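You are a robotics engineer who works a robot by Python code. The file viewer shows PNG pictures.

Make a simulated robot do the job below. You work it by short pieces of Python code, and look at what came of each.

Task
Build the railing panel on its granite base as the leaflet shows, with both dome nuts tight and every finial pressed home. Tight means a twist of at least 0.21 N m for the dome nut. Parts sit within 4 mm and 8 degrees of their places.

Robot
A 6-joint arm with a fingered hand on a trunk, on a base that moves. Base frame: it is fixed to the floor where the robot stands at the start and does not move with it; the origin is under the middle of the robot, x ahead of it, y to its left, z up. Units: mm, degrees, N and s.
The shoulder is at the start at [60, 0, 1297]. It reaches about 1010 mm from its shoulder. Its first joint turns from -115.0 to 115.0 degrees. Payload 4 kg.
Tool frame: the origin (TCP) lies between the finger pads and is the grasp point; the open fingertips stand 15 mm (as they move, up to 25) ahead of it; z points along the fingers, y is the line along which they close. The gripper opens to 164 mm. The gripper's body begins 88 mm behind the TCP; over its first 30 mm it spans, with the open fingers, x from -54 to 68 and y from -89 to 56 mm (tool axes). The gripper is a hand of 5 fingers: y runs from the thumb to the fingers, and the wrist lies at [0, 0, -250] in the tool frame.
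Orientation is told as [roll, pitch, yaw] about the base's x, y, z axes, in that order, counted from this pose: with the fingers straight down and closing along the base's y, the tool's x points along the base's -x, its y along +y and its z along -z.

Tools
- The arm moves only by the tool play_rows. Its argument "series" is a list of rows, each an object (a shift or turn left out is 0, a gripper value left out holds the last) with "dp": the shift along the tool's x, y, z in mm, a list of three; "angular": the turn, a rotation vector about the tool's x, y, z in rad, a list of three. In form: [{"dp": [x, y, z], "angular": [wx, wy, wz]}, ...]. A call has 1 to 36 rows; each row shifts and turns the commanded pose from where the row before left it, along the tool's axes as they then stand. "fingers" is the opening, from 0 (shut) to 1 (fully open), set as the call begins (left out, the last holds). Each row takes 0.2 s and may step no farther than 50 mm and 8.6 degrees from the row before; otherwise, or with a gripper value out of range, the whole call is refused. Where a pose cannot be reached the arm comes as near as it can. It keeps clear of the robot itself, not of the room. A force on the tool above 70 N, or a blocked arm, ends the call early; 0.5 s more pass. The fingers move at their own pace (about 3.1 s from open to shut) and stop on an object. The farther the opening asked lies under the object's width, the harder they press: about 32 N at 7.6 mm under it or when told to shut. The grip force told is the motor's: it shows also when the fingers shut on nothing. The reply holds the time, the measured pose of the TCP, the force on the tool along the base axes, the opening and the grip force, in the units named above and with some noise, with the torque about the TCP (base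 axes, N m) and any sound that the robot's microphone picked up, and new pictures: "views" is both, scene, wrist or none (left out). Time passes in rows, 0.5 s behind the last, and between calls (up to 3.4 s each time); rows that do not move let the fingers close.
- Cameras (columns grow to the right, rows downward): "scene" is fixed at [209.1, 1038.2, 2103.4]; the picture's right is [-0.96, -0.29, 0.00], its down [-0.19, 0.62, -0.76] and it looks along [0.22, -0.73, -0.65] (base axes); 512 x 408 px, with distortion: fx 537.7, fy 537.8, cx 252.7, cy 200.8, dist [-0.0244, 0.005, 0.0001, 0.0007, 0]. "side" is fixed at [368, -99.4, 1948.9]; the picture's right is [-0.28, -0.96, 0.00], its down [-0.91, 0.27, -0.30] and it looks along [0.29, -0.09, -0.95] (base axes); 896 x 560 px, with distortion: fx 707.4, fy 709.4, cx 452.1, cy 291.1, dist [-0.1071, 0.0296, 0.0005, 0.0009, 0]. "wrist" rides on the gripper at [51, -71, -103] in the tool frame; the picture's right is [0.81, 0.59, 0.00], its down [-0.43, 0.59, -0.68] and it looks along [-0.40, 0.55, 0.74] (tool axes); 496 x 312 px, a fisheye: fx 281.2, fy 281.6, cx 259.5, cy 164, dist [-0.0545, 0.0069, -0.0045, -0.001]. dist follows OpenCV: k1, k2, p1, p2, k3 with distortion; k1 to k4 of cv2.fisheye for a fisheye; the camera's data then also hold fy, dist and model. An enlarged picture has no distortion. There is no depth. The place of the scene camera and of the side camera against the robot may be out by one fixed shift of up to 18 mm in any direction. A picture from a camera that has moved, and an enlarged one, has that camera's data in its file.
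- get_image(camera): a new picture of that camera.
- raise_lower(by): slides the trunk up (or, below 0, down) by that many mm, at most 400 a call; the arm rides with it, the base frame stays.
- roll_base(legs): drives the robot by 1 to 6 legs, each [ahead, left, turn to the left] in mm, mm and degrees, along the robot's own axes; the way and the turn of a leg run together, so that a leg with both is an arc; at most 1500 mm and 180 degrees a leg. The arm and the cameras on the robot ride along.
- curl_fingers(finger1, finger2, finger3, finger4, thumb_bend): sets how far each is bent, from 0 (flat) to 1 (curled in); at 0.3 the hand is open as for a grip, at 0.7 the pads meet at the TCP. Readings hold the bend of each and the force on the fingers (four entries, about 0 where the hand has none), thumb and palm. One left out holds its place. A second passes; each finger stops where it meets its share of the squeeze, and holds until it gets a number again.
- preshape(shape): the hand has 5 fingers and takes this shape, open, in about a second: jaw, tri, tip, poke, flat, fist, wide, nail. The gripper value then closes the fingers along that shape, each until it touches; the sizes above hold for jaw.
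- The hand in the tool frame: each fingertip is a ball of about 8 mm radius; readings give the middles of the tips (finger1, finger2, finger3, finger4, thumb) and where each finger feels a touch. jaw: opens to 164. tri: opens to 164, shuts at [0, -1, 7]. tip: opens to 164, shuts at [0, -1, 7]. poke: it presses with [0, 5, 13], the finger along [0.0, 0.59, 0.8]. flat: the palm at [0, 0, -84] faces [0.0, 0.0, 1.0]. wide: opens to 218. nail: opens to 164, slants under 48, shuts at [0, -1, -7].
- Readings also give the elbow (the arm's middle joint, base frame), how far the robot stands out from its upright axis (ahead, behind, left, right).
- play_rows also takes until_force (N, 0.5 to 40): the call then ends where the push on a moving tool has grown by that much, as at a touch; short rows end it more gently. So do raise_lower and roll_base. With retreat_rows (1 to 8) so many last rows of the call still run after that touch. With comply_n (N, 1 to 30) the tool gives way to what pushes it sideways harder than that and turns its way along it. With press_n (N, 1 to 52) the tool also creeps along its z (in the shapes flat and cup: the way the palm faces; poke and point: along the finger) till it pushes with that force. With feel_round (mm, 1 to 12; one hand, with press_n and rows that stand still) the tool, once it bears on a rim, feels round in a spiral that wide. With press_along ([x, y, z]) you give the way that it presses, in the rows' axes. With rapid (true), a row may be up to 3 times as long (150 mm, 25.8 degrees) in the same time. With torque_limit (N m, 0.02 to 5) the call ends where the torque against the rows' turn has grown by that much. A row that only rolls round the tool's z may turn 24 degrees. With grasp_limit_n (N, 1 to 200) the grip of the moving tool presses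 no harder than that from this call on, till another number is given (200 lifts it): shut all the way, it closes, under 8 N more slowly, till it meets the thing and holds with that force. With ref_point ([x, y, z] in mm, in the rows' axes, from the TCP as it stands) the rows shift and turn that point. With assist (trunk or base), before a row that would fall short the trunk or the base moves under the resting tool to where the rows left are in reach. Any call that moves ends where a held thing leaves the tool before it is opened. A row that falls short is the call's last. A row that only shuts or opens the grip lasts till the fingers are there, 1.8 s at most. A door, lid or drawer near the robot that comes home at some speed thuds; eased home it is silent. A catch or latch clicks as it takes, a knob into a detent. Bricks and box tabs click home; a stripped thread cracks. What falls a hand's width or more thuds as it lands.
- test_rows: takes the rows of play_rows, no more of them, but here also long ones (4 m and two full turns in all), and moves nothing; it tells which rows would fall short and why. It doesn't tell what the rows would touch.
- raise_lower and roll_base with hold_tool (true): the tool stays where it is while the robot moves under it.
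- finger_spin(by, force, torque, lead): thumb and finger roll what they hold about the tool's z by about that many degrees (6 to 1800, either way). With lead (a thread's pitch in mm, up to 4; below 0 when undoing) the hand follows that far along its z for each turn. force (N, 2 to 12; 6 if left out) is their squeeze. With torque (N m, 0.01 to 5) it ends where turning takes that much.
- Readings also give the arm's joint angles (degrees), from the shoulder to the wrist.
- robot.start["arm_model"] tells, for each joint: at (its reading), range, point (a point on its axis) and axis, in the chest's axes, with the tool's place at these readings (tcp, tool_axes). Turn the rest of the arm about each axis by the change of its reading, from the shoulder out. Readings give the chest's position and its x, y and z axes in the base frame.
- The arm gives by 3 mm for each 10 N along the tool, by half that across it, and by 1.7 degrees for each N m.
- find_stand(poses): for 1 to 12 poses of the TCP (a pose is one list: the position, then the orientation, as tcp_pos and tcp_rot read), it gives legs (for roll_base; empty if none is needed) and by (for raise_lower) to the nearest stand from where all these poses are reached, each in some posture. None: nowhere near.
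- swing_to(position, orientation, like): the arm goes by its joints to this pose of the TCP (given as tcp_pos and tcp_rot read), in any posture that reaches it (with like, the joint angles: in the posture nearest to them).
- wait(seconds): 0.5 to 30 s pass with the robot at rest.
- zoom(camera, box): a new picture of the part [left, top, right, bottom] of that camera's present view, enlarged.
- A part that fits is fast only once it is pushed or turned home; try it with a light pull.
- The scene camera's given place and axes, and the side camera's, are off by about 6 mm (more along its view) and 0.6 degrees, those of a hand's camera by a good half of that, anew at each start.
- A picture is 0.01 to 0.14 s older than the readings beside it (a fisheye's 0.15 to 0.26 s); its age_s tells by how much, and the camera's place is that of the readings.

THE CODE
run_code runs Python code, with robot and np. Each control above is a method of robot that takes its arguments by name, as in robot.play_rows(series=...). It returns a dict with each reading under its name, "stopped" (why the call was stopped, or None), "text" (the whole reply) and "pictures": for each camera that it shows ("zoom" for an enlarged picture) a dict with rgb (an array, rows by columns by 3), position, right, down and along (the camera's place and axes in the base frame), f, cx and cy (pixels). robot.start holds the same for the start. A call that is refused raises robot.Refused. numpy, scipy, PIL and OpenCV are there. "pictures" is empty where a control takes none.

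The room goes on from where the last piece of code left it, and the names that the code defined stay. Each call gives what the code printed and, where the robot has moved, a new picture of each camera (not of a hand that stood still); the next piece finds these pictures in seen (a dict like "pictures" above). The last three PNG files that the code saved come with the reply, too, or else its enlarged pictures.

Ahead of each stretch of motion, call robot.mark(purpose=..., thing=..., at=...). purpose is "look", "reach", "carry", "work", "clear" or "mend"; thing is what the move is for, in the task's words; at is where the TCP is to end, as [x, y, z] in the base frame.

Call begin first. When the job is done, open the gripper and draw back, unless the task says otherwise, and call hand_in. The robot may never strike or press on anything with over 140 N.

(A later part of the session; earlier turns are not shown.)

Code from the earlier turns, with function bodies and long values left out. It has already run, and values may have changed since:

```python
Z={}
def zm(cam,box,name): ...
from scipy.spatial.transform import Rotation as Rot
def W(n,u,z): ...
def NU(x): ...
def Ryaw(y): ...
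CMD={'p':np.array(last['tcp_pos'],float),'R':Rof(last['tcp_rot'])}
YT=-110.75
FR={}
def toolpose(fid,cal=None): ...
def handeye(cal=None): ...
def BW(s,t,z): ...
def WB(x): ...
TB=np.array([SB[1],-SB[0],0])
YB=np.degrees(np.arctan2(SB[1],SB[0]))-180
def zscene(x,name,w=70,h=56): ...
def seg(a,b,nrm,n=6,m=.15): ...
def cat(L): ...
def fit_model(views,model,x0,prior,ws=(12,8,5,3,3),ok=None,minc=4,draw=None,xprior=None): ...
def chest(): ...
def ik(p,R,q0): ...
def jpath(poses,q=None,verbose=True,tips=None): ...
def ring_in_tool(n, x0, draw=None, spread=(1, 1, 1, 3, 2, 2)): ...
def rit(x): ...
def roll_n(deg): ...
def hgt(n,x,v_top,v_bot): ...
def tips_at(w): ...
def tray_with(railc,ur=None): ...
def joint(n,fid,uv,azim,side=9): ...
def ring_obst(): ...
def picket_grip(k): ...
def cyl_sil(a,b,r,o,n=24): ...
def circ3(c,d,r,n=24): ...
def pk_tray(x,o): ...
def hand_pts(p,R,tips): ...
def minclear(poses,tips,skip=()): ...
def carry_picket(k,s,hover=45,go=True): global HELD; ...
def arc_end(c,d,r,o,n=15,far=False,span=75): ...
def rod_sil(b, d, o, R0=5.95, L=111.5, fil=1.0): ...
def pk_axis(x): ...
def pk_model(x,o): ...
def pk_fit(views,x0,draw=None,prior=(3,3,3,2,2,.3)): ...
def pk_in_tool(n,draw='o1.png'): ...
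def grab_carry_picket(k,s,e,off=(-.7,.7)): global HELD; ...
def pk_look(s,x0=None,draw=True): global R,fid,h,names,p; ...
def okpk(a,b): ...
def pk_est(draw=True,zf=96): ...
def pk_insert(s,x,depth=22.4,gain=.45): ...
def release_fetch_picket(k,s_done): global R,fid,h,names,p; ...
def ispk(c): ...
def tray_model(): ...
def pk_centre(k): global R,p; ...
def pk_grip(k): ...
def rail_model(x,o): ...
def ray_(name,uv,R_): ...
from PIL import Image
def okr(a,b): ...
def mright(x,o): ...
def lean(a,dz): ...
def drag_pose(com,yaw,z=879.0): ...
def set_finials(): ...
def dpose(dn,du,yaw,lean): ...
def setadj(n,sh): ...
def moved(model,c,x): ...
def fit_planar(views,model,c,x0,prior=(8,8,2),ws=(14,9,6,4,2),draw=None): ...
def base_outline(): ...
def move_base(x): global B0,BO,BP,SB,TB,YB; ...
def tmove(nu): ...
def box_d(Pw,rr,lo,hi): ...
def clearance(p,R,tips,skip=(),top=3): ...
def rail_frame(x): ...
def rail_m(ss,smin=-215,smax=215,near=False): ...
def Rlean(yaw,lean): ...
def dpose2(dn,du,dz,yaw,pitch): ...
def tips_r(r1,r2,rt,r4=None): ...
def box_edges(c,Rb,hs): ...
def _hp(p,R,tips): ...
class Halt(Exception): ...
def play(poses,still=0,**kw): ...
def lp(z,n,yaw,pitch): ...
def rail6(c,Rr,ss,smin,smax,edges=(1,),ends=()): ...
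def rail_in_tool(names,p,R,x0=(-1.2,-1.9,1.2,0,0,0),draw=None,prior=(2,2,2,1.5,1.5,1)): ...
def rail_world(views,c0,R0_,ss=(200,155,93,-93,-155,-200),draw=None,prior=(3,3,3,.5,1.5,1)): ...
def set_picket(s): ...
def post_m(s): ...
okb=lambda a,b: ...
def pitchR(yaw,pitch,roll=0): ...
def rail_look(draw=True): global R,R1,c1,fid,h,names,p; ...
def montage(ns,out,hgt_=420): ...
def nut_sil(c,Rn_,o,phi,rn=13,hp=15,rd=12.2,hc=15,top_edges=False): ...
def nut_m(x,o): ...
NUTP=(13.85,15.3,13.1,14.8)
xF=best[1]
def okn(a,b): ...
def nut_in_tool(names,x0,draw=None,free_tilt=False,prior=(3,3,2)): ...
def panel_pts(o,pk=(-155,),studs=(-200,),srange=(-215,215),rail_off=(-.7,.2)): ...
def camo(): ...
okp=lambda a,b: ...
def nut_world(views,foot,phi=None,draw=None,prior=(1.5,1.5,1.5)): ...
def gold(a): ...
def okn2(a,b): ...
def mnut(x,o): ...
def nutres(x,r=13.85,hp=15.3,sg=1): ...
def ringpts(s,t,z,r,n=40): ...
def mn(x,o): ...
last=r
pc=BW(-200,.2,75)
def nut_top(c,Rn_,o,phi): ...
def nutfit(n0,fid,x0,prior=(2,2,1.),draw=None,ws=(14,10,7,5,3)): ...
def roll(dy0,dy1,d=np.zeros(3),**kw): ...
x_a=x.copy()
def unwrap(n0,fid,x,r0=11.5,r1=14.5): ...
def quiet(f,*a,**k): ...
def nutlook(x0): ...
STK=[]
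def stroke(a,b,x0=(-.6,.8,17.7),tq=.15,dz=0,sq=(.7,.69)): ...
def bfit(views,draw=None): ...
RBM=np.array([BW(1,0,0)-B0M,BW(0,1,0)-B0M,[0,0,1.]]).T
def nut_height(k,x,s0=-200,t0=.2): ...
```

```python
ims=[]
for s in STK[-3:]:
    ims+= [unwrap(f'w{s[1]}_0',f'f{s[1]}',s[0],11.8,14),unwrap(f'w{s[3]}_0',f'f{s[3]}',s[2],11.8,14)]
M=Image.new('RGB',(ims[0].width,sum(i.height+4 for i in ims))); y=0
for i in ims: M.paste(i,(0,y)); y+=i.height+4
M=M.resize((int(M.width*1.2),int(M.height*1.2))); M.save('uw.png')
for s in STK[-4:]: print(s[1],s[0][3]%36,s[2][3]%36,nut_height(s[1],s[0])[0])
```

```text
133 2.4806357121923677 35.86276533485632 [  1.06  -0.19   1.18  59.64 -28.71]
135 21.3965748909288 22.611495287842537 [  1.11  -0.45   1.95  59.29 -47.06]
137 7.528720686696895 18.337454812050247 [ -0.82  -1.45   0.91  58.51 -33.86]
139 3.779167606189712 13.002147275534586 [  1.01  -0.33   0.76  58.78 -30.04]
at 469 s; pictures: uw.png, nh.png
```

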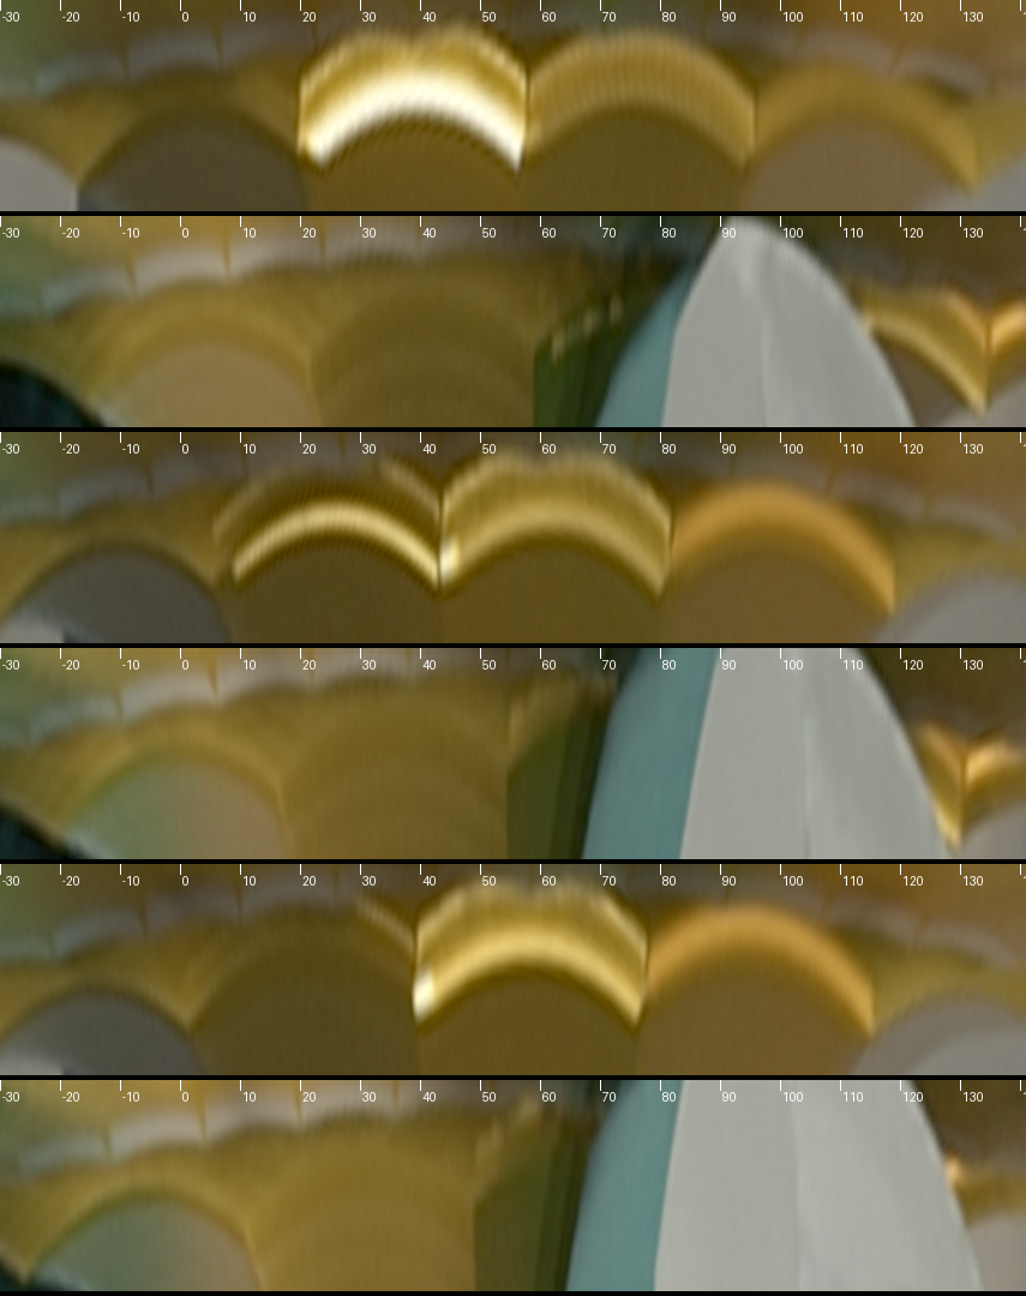

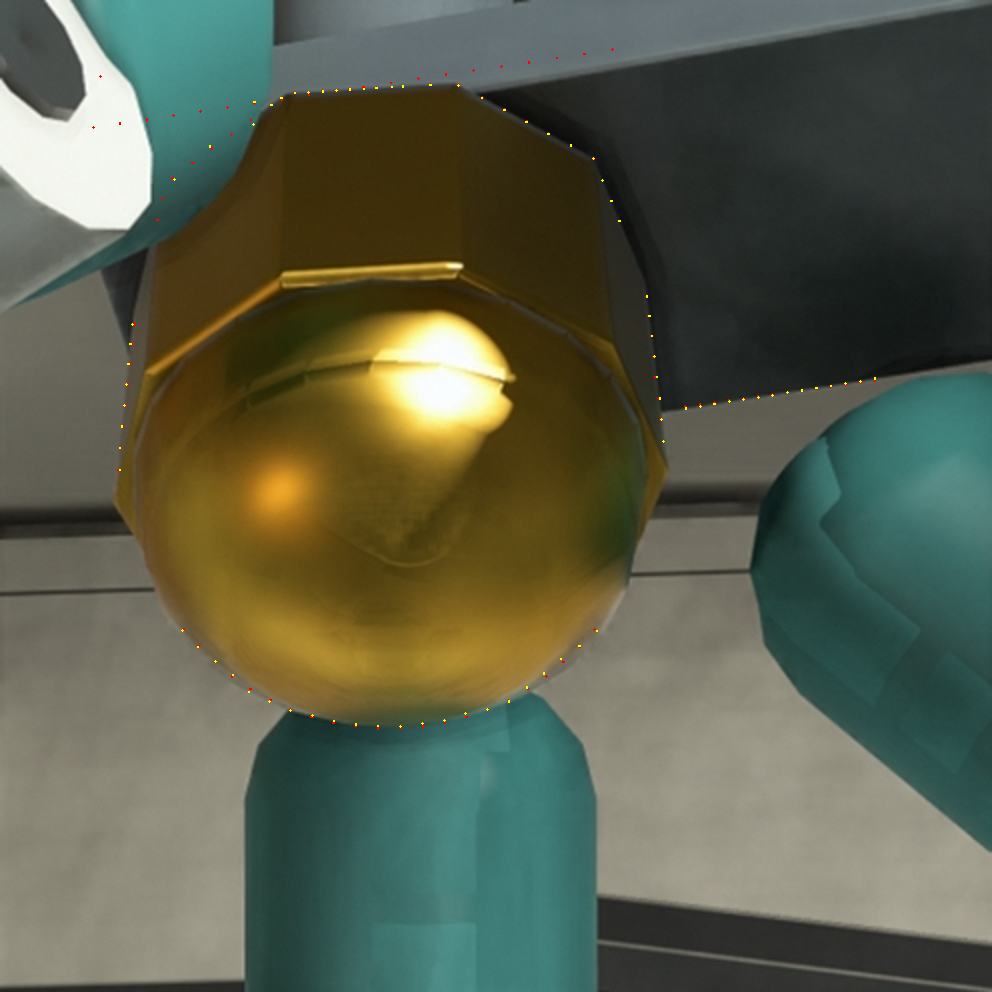

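```python
for k in range(4):
    r,lag=stroke(25,-63,x0=(-.6,.8,19.4),sq=(.7,.66))
    if r['stopped'] or r['moment'][2]>.07 or lag>13 or np.hypot(*r['wrist_force'][:2])>8: break
```

```text
t 474.9 stop None yaw -61.9 lag -0.5 Mz 0.01 F0 [-6.0, -1.1, 3.0] F [-2.8, 2.5, -0.7] grip [1.7, 1.9, 0.0, 8.4] [1.7, 2.5, 0.0, 6.4] nut [-0.56 -0.82 20.33] [-1.06  2.19 20.27] z 993.4
t 480.5 stop None yaw -62.0 lag 0.2 Mz 0.05 F0 [-5.2, -1.7, 0.2] F [0.7, 2.1, -1.1] grip [2.3, 2.3, 0.0, 8.6] [2.4, 2.0, 0.0, 6.2] nut [-0.61  0.03 20.01] [-0.69  2.   20.35] z 992.8
t 485.9 stop None yaw -61.9 lag -3.8 Mz 0.05 F0 [-5.0, -1.7, 1.2] F [-2.0, 3.1, 0.5] grip [1.7, 2.1, 0.0, 8.0] [2.0, 2.2, 0.0, 7.0] nut [-0.98  0.3  20.01] [-1.05  2.36 19.76] z 992.6
t 491.3 stop None yaw -62.0 lag -1.4 Mz 0.04 F0 [-5.0, -1.5, 0.9] F [-1.2, 3.5, 0.2] grip [2.0, 2.3, 0.1, 8.7] [2.2, 2.3, 0.0, 6.6] nut [-0.66 -0.2  20.4 ] [-0.55  1.9  20.58] z 993.4
at 491 s; pictures: scene, wrist, side, w146_0.png, w147_0.png, w148_0.png
```

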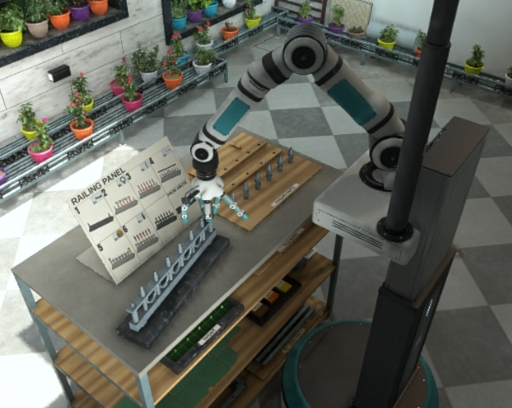

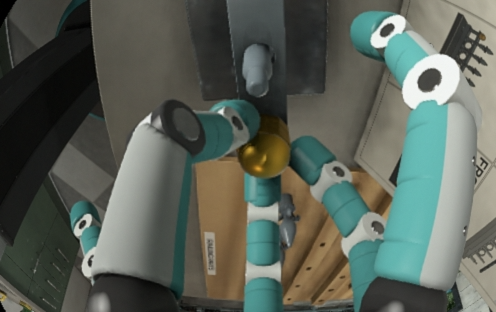

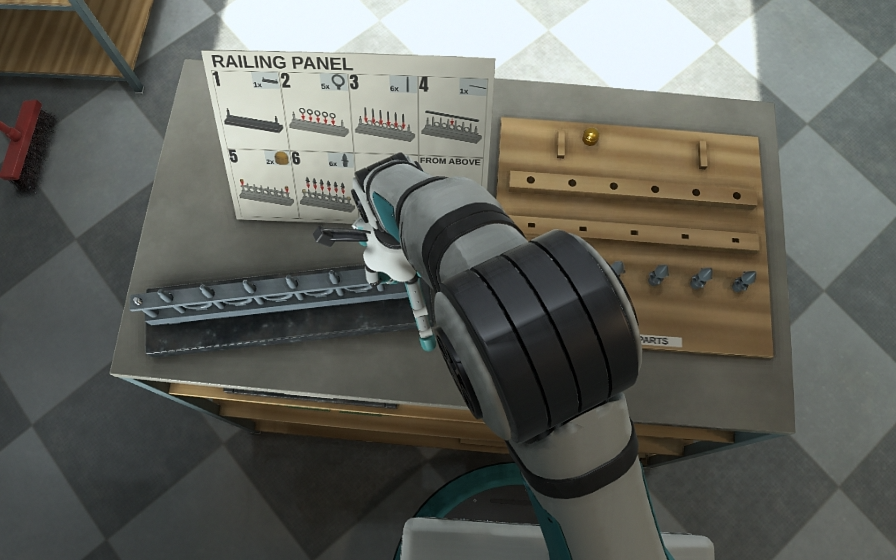

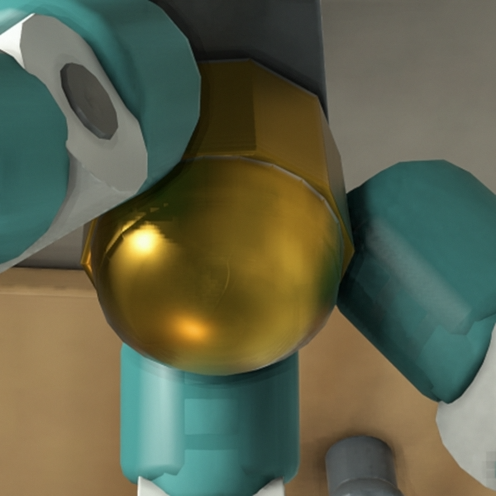

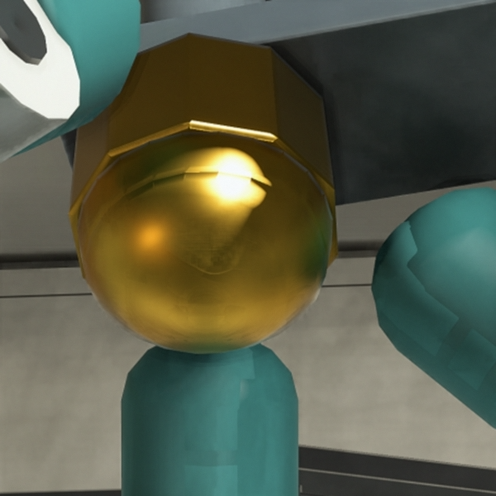

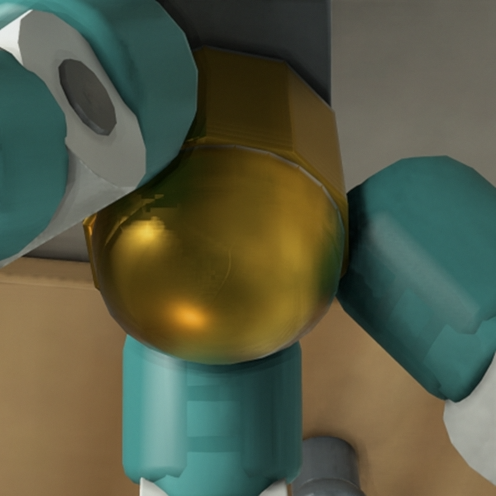

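```python
for k in range(2):
    r,lag=stroke(25,-63,x0=(-.6,.8,20.5),sq=(.7,.66),dz=-.7 if k==0 else 0)
    if r['stopped'] or r['moment'][2]>.07 or lag>13 or np.hypot(*r['wrist_force'][:2])>8: break
```

```text
t 496.6 stop None yaw -61.9 lag -1.5 Mz -0.01 F0 [-4.8, -1.5, 1.5] F [-2.9, 2.9, -0.4] grip [2.1, 2.3, 0.0, 8.0] [1.8, 2.3, 0.0, 6.9] nut [-0.74  0.11 19.57] [-0.76  2.12 19.85] z 991.5
t 501.8 stop None yaw -61.7 lag -3.5 Mz 0.08 F0 [-5.9, -2.3, 0.4] F [-0.3, 5.7, -0.4] grip [1.9, 2.3, 0.0, 9.4] [2.9, 2.0, 0.0, 9.3] nut [-1.77 -0.12 21.44] [-1.61  3.97 21.09] z 991.3
at 502 s; pictures: scene, wrist, side, w150_0.png, w151_0.png, w152_0.png
```

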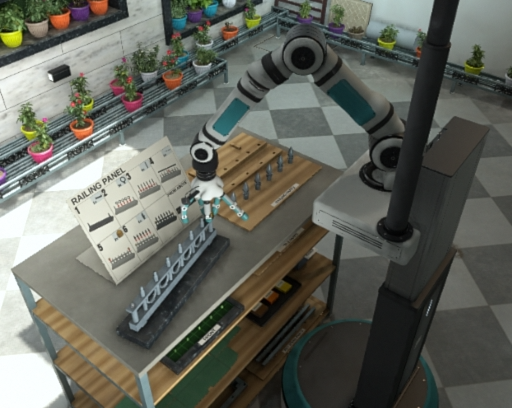

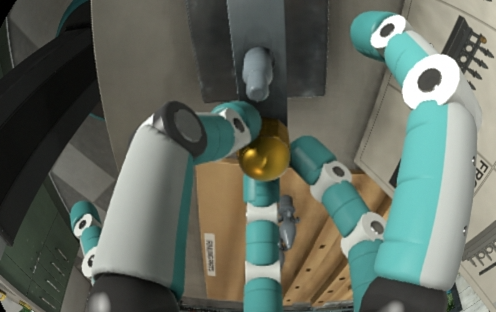

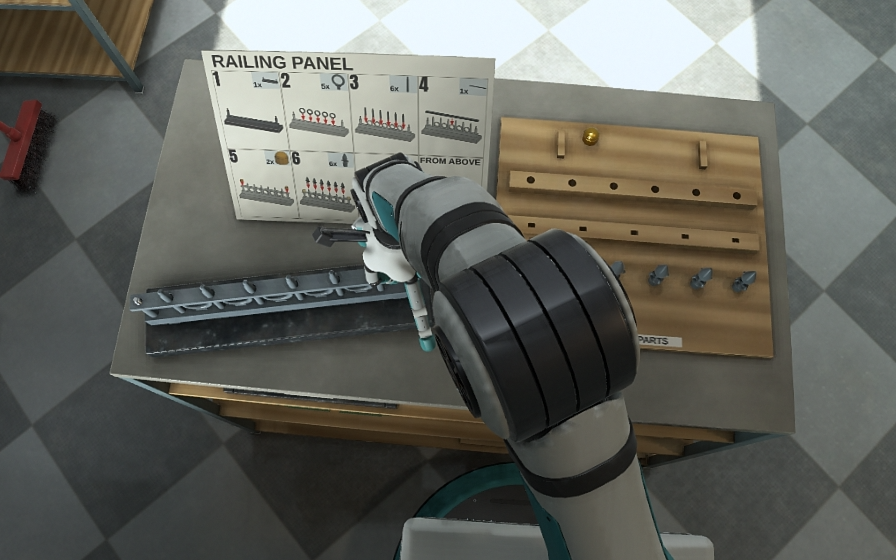

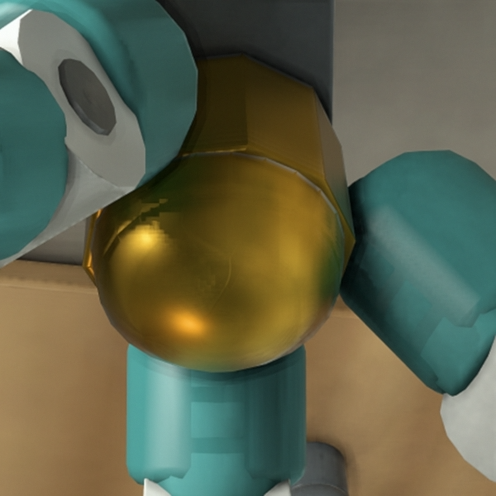

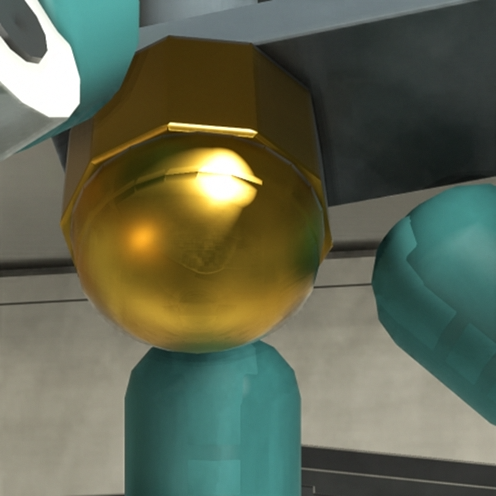

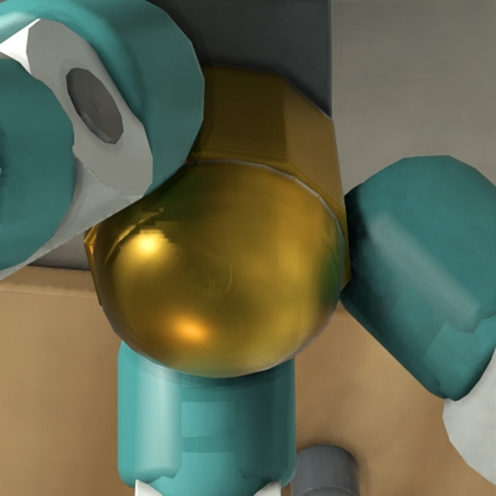

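```python
for dy in (-28,-29,-30,-31): print(dy,clearance(pc+[0,0,1],Ryaw(YB+dy),tips_r(118,25,25),skip=('postR',),top=1),clearance(pc+[0,0,1],Ryaw(YB+dy),tips_r(106,21,21),skip=('postR',),top=1))
CMD['R']=Ryaw(YB-63)
# open (the idle finger swings out while the hand is still clear of the pickets), roll back
p0=CMD['p'].copy()
r=play([(p0,Ryaw(YB-63)),(p0,Ryaw(YB-63)),(p0+[0,0,-.4],Ryaw(YB-57)),(p0+[0,0,-.9],Ryaw(YB-45)),(p0+[0,0,-1.3],Ryaw(YB-35)),(p0+[0,0,-1.5],Ryaw(YB-30))],fingers=.21,grasp_limit_n=25)
print(r['fingertips'],r['bend'])
xa,ka=nutlook((-.6,.8,19.5)); print(xa)
```

```text
-28 [('set-93', 5.0)] [('set-93', 3.3)]
-29 [('set-93', 6.8)] [('set-93', 5.1)]
-30 [('set-93', 8.5)] [('set-93', 7.0)]
-31 [('set-93', 10.3)] [('set-93', 8.8)]
t 504.5 stop None | nuz [704.95 119.15 991.9 ] rot [0.0, 0.0, -129.1] F [0.16 0.7  0.7 ] M [0.03, 0.02, 0.0] w 34.8 grip 0.1 [0.0, 0.0, 0.0, 0.0, 0.0, 0.0]
    ["joints allow a turn about the tool's z of: [120.0, -220.0]"]
    cmd [705.8  119.05 992.1 ] meas-cmd [-0.85  0.1  -0.2 ]
[[113.1, -35.2, -10.3], [15.5, 21.0, 7.3], [-14.4, 20.3, 6.7], [-112.8, -37.3, -11.4], [-0.8, -25.3, 6.3]] [0.0, 0.61, 0.62, 0.0, 0.61]
[-1.73  2.19 20.17 30.27]
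at 504 s; pictures: scene, wrist, side, w153_0.png
```

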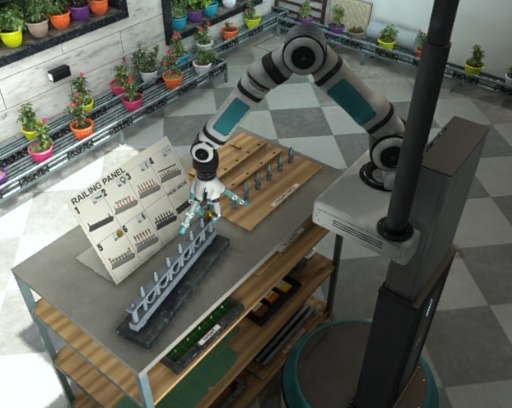

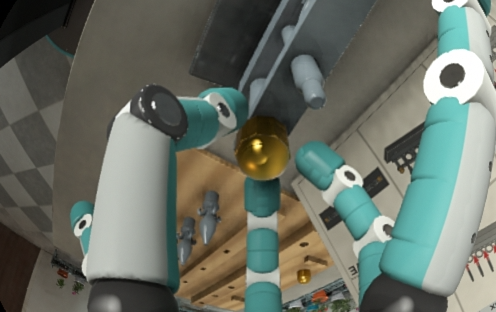

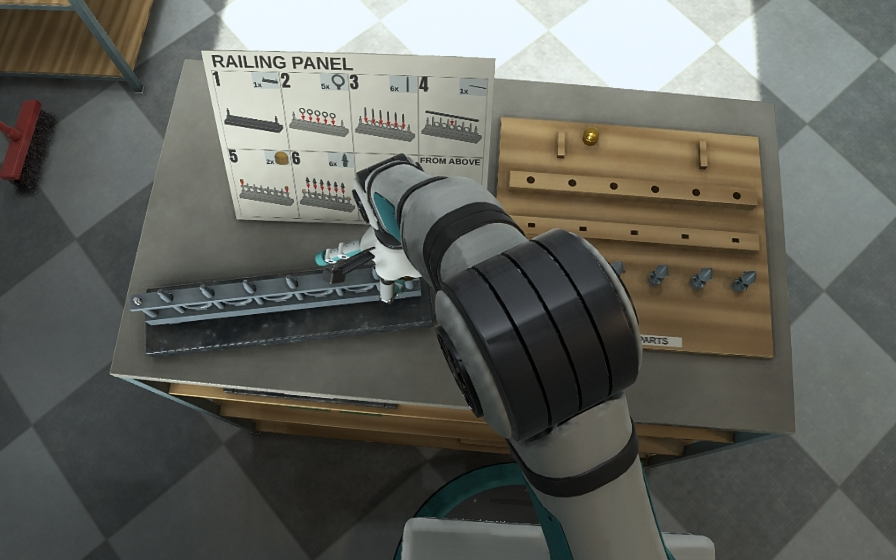

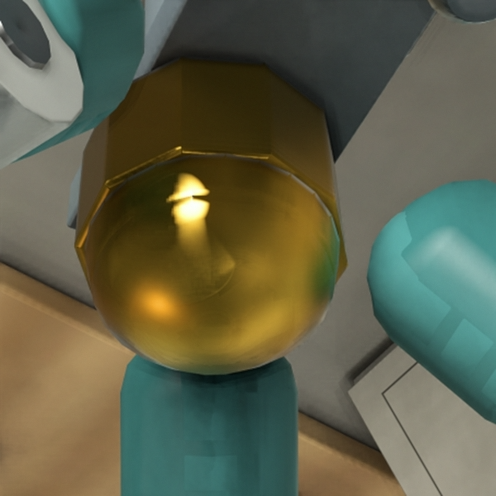

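```python
p0=CMD['p'].copy(); d=CMD['R']@np.array([-.8,.6,2.0])
r=play([(p0+d*.6,CMD['R']),(p0+d,CMD['R'])],still=2,fingers=0,grasp_limit_n=25); print(r['fingertips'],r['bend'])
xa,ka=nutlook((-.6,.8,18)); print(xa)
assert np.hypot(*r['wrist_force'][:2])<9
p0=CMD['p'].copy()
r=play([(p0,Ryaw(YB-30-a)) for a in np.linspace(0,33,12)[1:]],torque_limit=.3); print(r['text'])
xb,kb=nutlook((-.6,.8,18)); print(xb)
```

```text
t 505.8 stop None | nuz [706.16 118.21 988.1 ] rot [0.0, -0.1, -129.0] F [-0.09  1.67 -0.5 ] M [0.01, -0.01, -0.06] w 24.8 grip 25.1 [0.0, 12.6, 13.3, 0.1, 21.5, 0.0]
    ['mean force: [0.88, 0.17, 0.37]', 'touch: [-, [7.8, 10.0, 7.0], [-9.5, 10.9, 6.5], -, [-0.9, -15.1, 4.0]]', "joints allow a turn about the tool's z of: [120.0, -220.0]"]
    cmd [706.1  118.09 990.1 ] meas-cmd [ 0.05  0.12 -2.  ]
[[105.3, -34.2, -4.8], [10.4, 15.0, 6.4], [-10.7, 14.8, 5.2], [-106.5, -34.8, -5.1], [-0.1, -18.7, 5.7]] [0.12, 0.66, 0.65, 0.12, 0.64]
[-1.29  1.44 17.14 -6.17]
t 508.8 stop None | nuz [706.76 116.62 988.4 ] rot [0.2, 0.0, -161.9] F [ 2.27  1.07 -0.1 ] M [-0.02, -0.02, 0.21] w 23.8 grip 25.0 [0.0, 12.1, 15.5, 0.0, 20.6, 0.0]
    ['touch: [-, [7.8, 8.8, 6.5], [-7.3, 12.3, 5.8], -, [0.2, -14.2, 5.6]]', "joints allow a turn about the tool's z of: [90.0, -250.0]"]
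    cmd [706.1  118.09 990.1 ] meas-cmd [ 0.65 -1.47 -1.7 ]
time_s: 508.8
tcp_pos: [702.6, -139.5, 988.4]
tcp_rot: [0.2, 0.0, -161.9]
wrist_force: [2.5, 0.2, -0.1]
moment: [-0.02, -0.02, 0.21]
width: 23.8
finger_force: 25.0
shape: tip
bend: [0.23, 0.66, 0.65, 0.23, 0.64]
finger forces: [0.0, 12.1, 15.5, 0.0, 20.6, 0.0]
fingertips: [[94.5, -29.7, 3.9], [11.6, 12.7, 5.8], [-10.2, 15.6, 5.4], [-93.9, -30.2, 3.7], [-0.1, -18.7, 5.7]]
touch: [-, [7.8, 8.8, 6.5], [-7.3, 12.3, 5.8], -, [0.2, -14.2, 5.6]]
joint angles: [-29.9, 38.2, 0.0, 107.0, -0.3, 34.6, 81.6]
elbow: [437.0, -185.6, 1552.1]
joints allow a turn about the tool's z of: [90.0, -250.0]
trunk travel left (down, up): [-825.0, 165.0]
robot x, y, heading: [137.1, -201.2, -20.7]
stands out: [574.0, 337.0, 375.0, 308.0]
chest position: [140.5, -201.3, 1297.0]
chest axes: [[0.9368, -0.3498, -0.0019], [0.3498, 0.9368, -0.0021], [0.0025, 0.0013, 1.0]]
[-1.09  0.06 16.68  6.92]
at 509 s; pictures: scene, wrist, side, w154_0.png, w155_0.png
```

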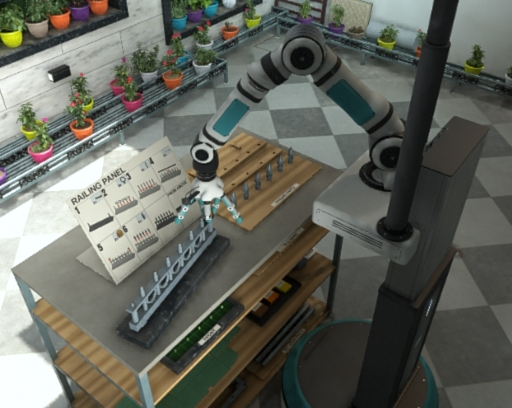

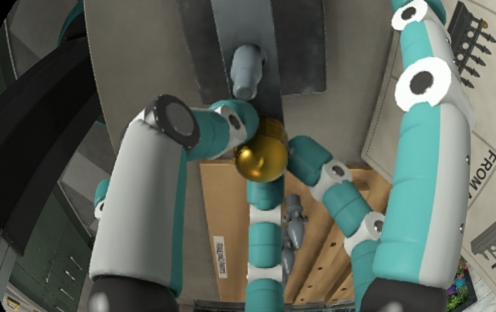

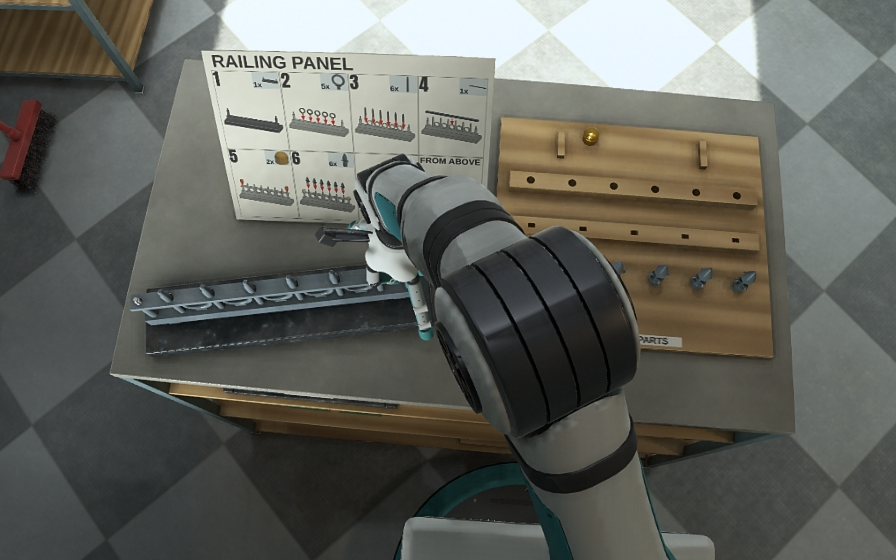

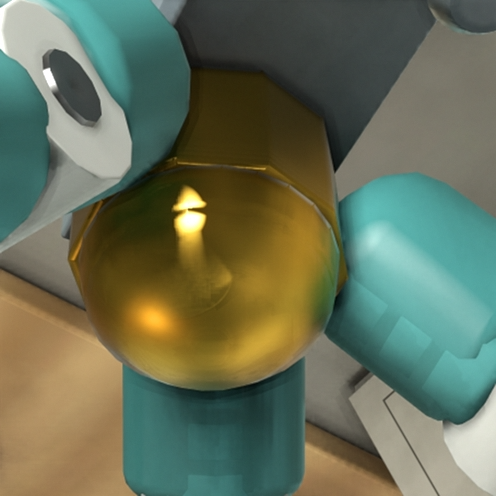

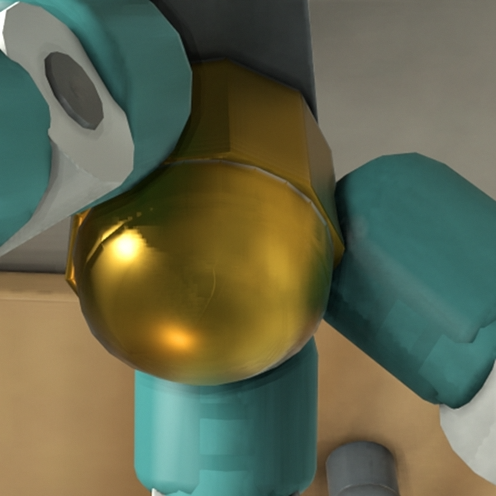

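```python
p0=CMD['p'].copy()
r=play([(p0,Ryaw(YB-63)),(p0,Ryaw(YB-63)),(p0,Ryaw(YB-57)),(p0,Ryaw(YB-45)),(p0,Ryaw(YB-35)),(p0,Ryaw(YB-30))],fingers=.21)
r=play([],still=4,fingers=0,grasp_limit_n=28); m0=r['moment'][2]
xa,ka=nutlook((-.6,.8,17)); print(xa)
assert np.hypot(*r['wrist_force'][:2])<9
r=play([(p0,Ryaw(YB-30-a)) for a in np.linspace(0,33,14)[1:]],torque_limit=float(.32-m0)); print(r['text'])
xb,kb=nutlook((-.6,.8,17)); print(xb)
```

```text
t 511.3 stop None | nuz [706.58 116.24 989.7 ] rot [0.1, -0.3, -128.7] F [ 0.19  0.07 -0.6 ] M [0.0, -0.04, 0.0] w 34.2 grip 0.1 [0.0, 0.1, 0.1, 0.0, 0.0, 0.0]
    ["joints allow a turn about the tool's z of: [120.0, -220.0]"]
    cmd [706.1  118.09 990.1 ] meas-cmd [ 0.48 -1.86 -0.4 ]
t 513.0 stop None | nuz [705.12 117.29 988.3 ] rot [0.0, -0.3, -128.7] F [-0.89 -0.76  0.4 ] M [0.0, 0.0, 0.04] w 22.2 grip 24.3 [0.1, 12.5, 12.1, 0.0, 20.0, 0.1]
    ['mean force: [-0.1, -0.14, 0.07]', 'touch: [-, [8.3, 11.9, 6.1], [-7.1, 10.2, 6.4], -, [0.0, -12.5, 6.7]]', "joints allow a turn about the tool's z of: [120.0, -220.0]"]
    cmd [706.1  118.09 990.1 ] meas-cmd [-0.99 -0.8  -1.8 ]
[ 0.14  0.91 17.47 10.92]
t 517.5 stop stopped in row 11: the torque grew by the amount asked; the commanded pose is now the measured one | nuz [703.88 114.05 988.8 ] rot [0.1, -0.3, -151.3] F [-1.43 -3.31  0.  ] M [0.04, 0.03, 0.23] w 22.5 grip 28.4 [0.0, 16.5, 14.6, 0.1, 30.9, 0.0]
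    ['touch: [-, [8.3, 11.0, 5.7], [-6.3, 8.2, 4.6], -, [1.0, -13.4, 6.4]]', "joints allow a turn about the tool's z of: [100.0, -240.0]", 'stopped in row 11: the torque grew by the amount asked; the commanded pose is now the measured one']
    cmd [703.88 114.05 988.8 ] meas-cmd [0. 0. 0.]
time_s: 517.5
tcp_pos: [699.0, -140.9, 988.8]
tcp_rot: [0.1, -0.3, -151.3]
wrist_force: [-2.5, -2.6, 0.0]
moment: [0.04, 0.03, 0.23]
width: 22.5
finger_force: 28.4
shape: tip
bend: [0.27, 0.66, 0.67, 0.27, 0.64]
finger forces: [0.0, 16.5, 14.6, 0.1, 30.9, 0.0]
fingertips: [[89.5, -28.8, 4.7], [8.8, 16.0, 6.2], [-8.2, 12.3, 4.7], [-89.3, -29.4, 4.7], [-0.1, -18.2, 5.1]]
touch: [-, [8.3, 11.0, 5.7], [-6.3, 8.2, 4.6], -, [1.0, -13.4, 6.4]]
joint angles: [-29.7, 38.2, 0.0, 107.2, -0.2, 34.8, 70.7]
elbow: [437.0, -185.6, 1552.1]
joints allow a turn about the tool's z of: [100.0, -240.0]
trunk travel left (down, up): [-825.0, 165.0]
robot x, y, heading: [137.2, -201.2, -20.7]
stands out: [568.0, 337.0, 369.0, 308.0]
chest position: [140.8, -201.1, 1296.0]
chest axes: [[0.9368, -0.3498, -0.0014], [0.3498, 0.9368, -0.0015], [0.0018, 0.0009, 1.0]]
stopped in row 11: the torque grew by the amount asked; the commanded pose is now the measured one
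[ 2.62  0.46 17.16 24.22]
at 518 s; pictures: scene, wrist, side, w156_0.png, w157_0.png
```

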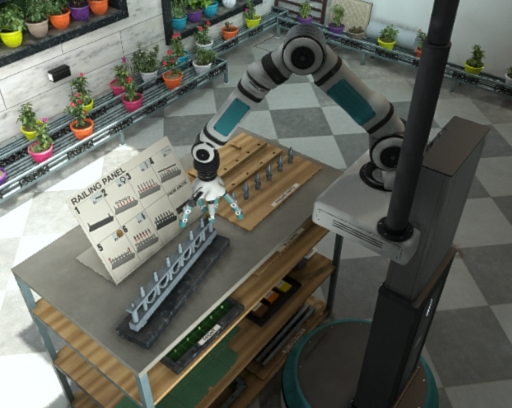

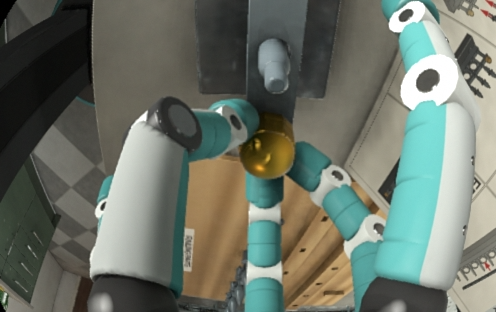

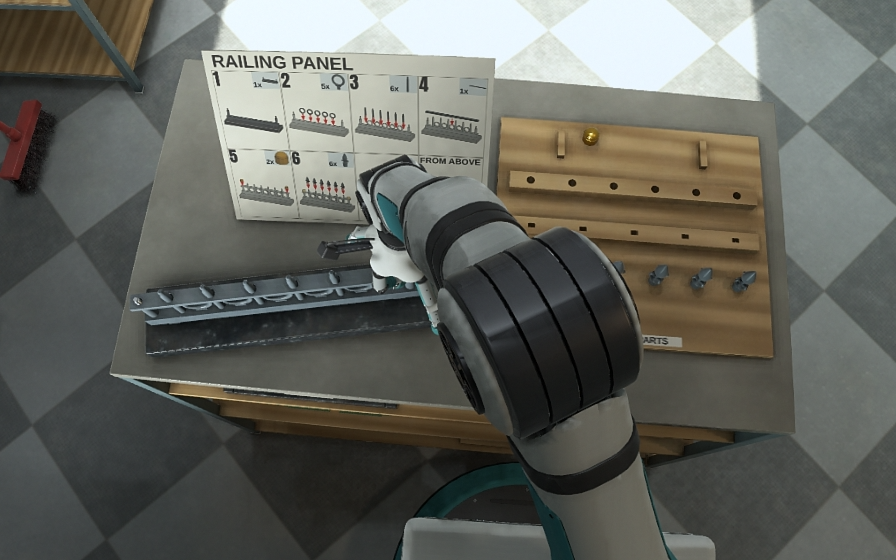

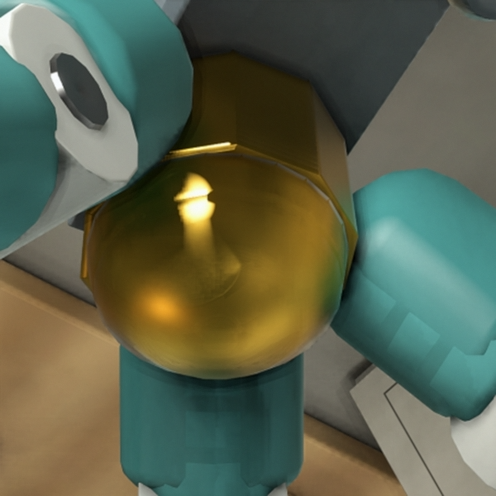

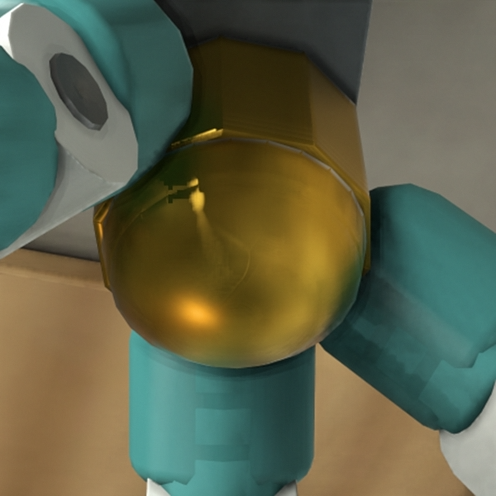

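```python
p0=CMD['p'].copy(); R0_=CMD['R'].copy(); d=np.array([-1.0,-1.2,0])*0
r=play([(p0,R0_@Rot.from_euler('z',a,degrees=True).as_matrix()) for a in (2,4,6,7.5)],still=2); print(r['text'])
xb,kb=nutlook((1.5,.8,17)); print(xb)
```

```text
t 519.2 stop None | nuz [701.21 115.18 989.6 ] rot [0.2, -0.3, -159.0] F [-11.65   0.86   5.  ] M [-0.04, 0.08, 0.03] w 21.6 grip 27.4 [0.0, 25.7, 21.7, 0.0, 22.6, 0.1]
    ['mean force: [-8.27, 4.63, 3.6]', 'touch: [-, [10.3, 13.5, 6.8], [-4.7, -7.0, 2.3], -, [2.4, -11.0, 4.7]]', "joints allow a turn about the tool's z of: [90.0, -250.0]"]
    cmd [703.88 114.05 988.8 ] meas-cmd [-2.67  1.13  0.8 ]
time_s: 519.2
tcp_pos: [696.9, -138.9, 989.6]
tcp_rot: [0.2, -0.3, -159.0]
wrist_force: [-10.6, 4.9, 5.0]
mean force: [-8.27, 4.63, 3.6]
moment: [-0.04, 0.08, 0.03]
width: 21.6
finger_force: 27.4
shape: tip
bend: [0.27, 0.63, 0.76, 0.27, 0.65]
finger forces: [0.0, 25.7, 21.7, 0.0, 22.6, 0.1]
fingertips: [[89.5, -28.8, 4.7], [13.0, 18.6, 6.8], [-8.4, -8.3, -5.0], [-89.3, -29.4, 4.7], [-0.3, -14.8, 4.9]]
touch: [-, [10.3, 13.5, 6.8], [-4.7, -7.0, 2.3], -, [2.4, -11.0, 4.7]]
joint angles: [-29.9, 37.9, 0.0, 107.6, -0.3, 34.6, 78.7]
elbow: [436.2, -181.8, 1551.7]
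joints allow a turn about the tool's z of: [90.0, -250.0]
trunk travel left (down, up): [-825.0, 165.0]
robot x, y, heading: [137.0, -201.1, -20.7]
stands out: [566.0, 337.0, 372.0, 308.0]
chest position: [139.2, -199.8, 1296.5]
chest axes: [[0.9369, -0.3497, 0.0002], [0.3497, 0.9369, -0.002], [0.0005, 0.0019, 1.0]]
[ 4.63  2.99 18.13 30.09]
at 519 s; pictures: scene, wrist, side, w158_0.png
```

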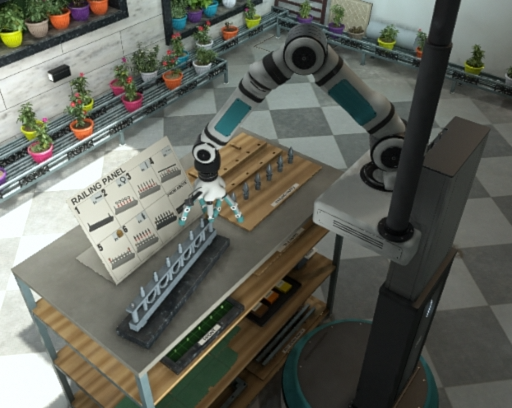

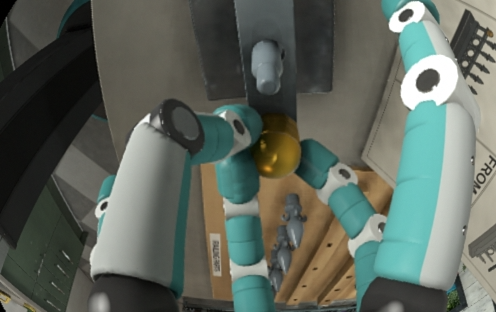

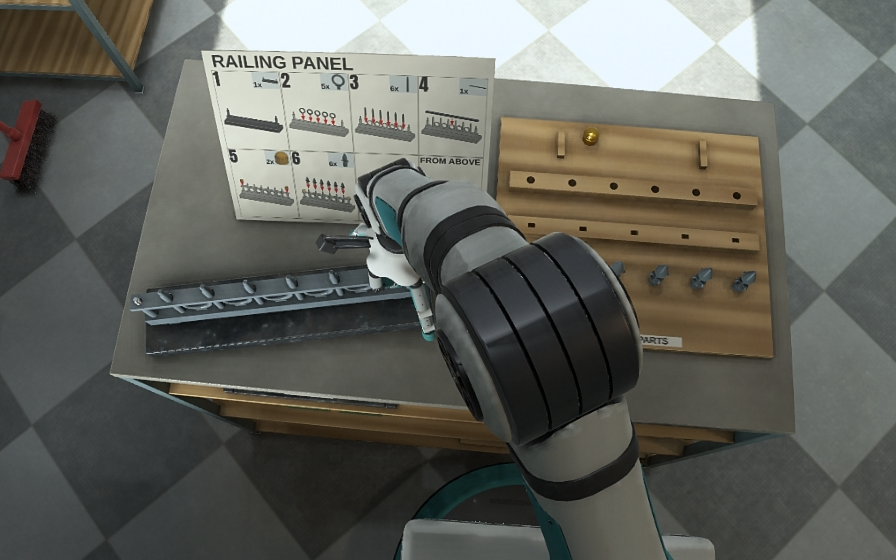

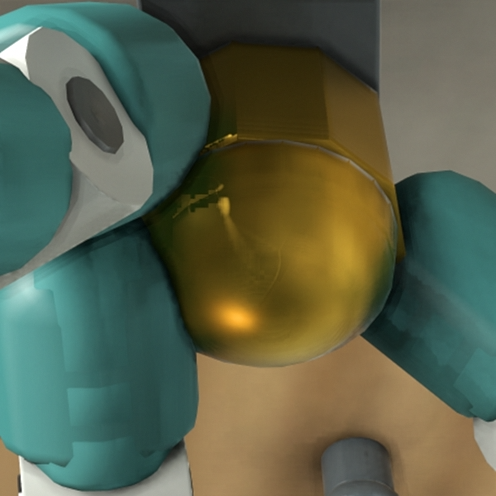

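```python
zscene(BW(-170,0,50),'hA',70,56); zscene(BW(170,0,40),'hB',70,56); zm('side',[115,250,275,370],'sA'); setadj('sA',(.38,.67))
print(bfit(['hA','hB'])); print(bfit(['sA']))
print(xF)
zm('side',[560,115,624,160],'sF'); setadj('sF',(.38,.67)); zscene(W(1011.3,-167,872),'hF',30,24)
RT=np.array([W(1,0,0)-W(0,0,0),W(0,1,0)-W(0,0,0),[0,0,1.]]).T
okg=lambda a,b:np.ones(a.shape[:-1],bool)
xq,i=fit_model(['sF','hF'],lambda x,o:nut_sil(W(x[0],x[1],859.7),RT,o,x[2],*NUTP),[1011.3,-167,-5.2],[3,3,10],ws=(14,9,5,3),minc=3,draw=['o1.png','o2.png']); print(xq,i)
q0=last['joint angles']
for lean in (0,3,5,7,9):
    Rg=Rot.from_rotvec(-np.radians(lean)*RT[:,1]).as_matrix()@Ryaw(YT+12.8)
    for z in (876.2,915):
        q,e=ik(W(1011.3,-167,z),Rg,[-20,60,0,50,0,60,20]); print(lean,z,NU(Rg[:,2]*100+W(0,0,0))-NU(W(0,0,0)),q,e)
print(robot.start['arm_model'])
```

```text
(array([-0.13,  0.41, -0.04]), {'n': [193, 113], 'med': 0.66, 'sd': array([0.08, 0.07, 0.02])})
(array([-0.17, -0.42,  0.08]), {'n': [260], 'med': 0.42, 'sd': array([0.05, 0.07, 0.03])})
[1011.3  -166.99   -5.22]
[1011.25 -167.02   -5.4 ] {'n': [62, 8], 'med': 0.47, 'sd': array([0.04, 0.04, 0.88])}
0 876.2 [   0.    0. -100.] [  2.37  96.62   0.    11.81   0.14  70.22 -14.93] 6.245579475581276
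0 915 [   0.    0. -100.] [  2.37  93.69   0.    11.81   0.14  74.22 -14.93] 1.3753694917741668
3 876.2 [  5.23  -0.   -99.86] [  2.41  91.46   0.    21.73   0.28  63.84 -15.04] 0.00012907663125668226
3 915 [  5.23  -0.   -99.86] [  2.41  83.61   0.    31.04   0.29  62.39 -15.06] 4.926686240781786e-05
5 876.2 [  8.72  -0.   -99.62] [  2.43  86.43   0.    31.52   0.4   57.09 -15.15] 4.472063899592872e-05
5 915 [  8.72  -0.   -99.62] [  2.44  80.26   0.    37.59   0.4   57.18 -15.16] 2.7766819016197278e-05
7 876.2 [ 12.19  -0.   -99.25] [  2.46  83.29   0.    37.8    0.53  51.95 -15.27] 2.6352829860384828e-05
7 915 [ 12.19  -0.   -99.25] [  2.47  77.69   0.    42.76   0.53  52.6  -15.27] 2.0381800045925752e-05
9 876.2 [ 15.64   0.   -98.77] [  2.49  80.87   0.    42.79   0.69  47.39 -15.42] 2.1130846693590178e-05
9 915 [ 15.64   0.   -98.77] [  2.5   75.55   0.    47.14   0.68  48.35 -15.41] 1.959543291813316e-05
{'at': [65.51, 10.84, 0.0, 119.04, -0.01, 50.12, -155.51], 'range': [[-112.0, 112.0], [-18.0, 155.0], [0.0, 0.0], [2.0, 147.0], [-164.0, 164.0], [-81.0, 81.0], [-172.0, 172.0]], 'point': [[59.7, 0.5, -99.7], [59.7, 0.6, 0.3], [67.9, -17.5, 104.3], [102.9, -94.5, 339.5], [154.5, -207.5, 286.6], [242.0, -399.6, 110.4], [242.0, -399.6, 40.4]], 'axis': [[0.0003, -0.0005, -1.0], [0.91, 0.4146, 0.0], [0.0, 0.0, 0.0], [0.91, 0.4146, 0.0], [0.3183, -0.6986, -0.6408], [0.91, 0.4146, -0.0001], [0.0002, -0.0005, -1.0]], 'slides': [False, False, False, False, False, False, False], 'tcp': [242.0, -399.7, -139.6], 'tool_axes': [[-1.0, -0.0001, -0.0002], [-0.0001, 1.0, -0.0005], [0.0002, -0.0005, -1.0]]}
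at 519 s; pictures: hF.png, o1.png, o2.png
```

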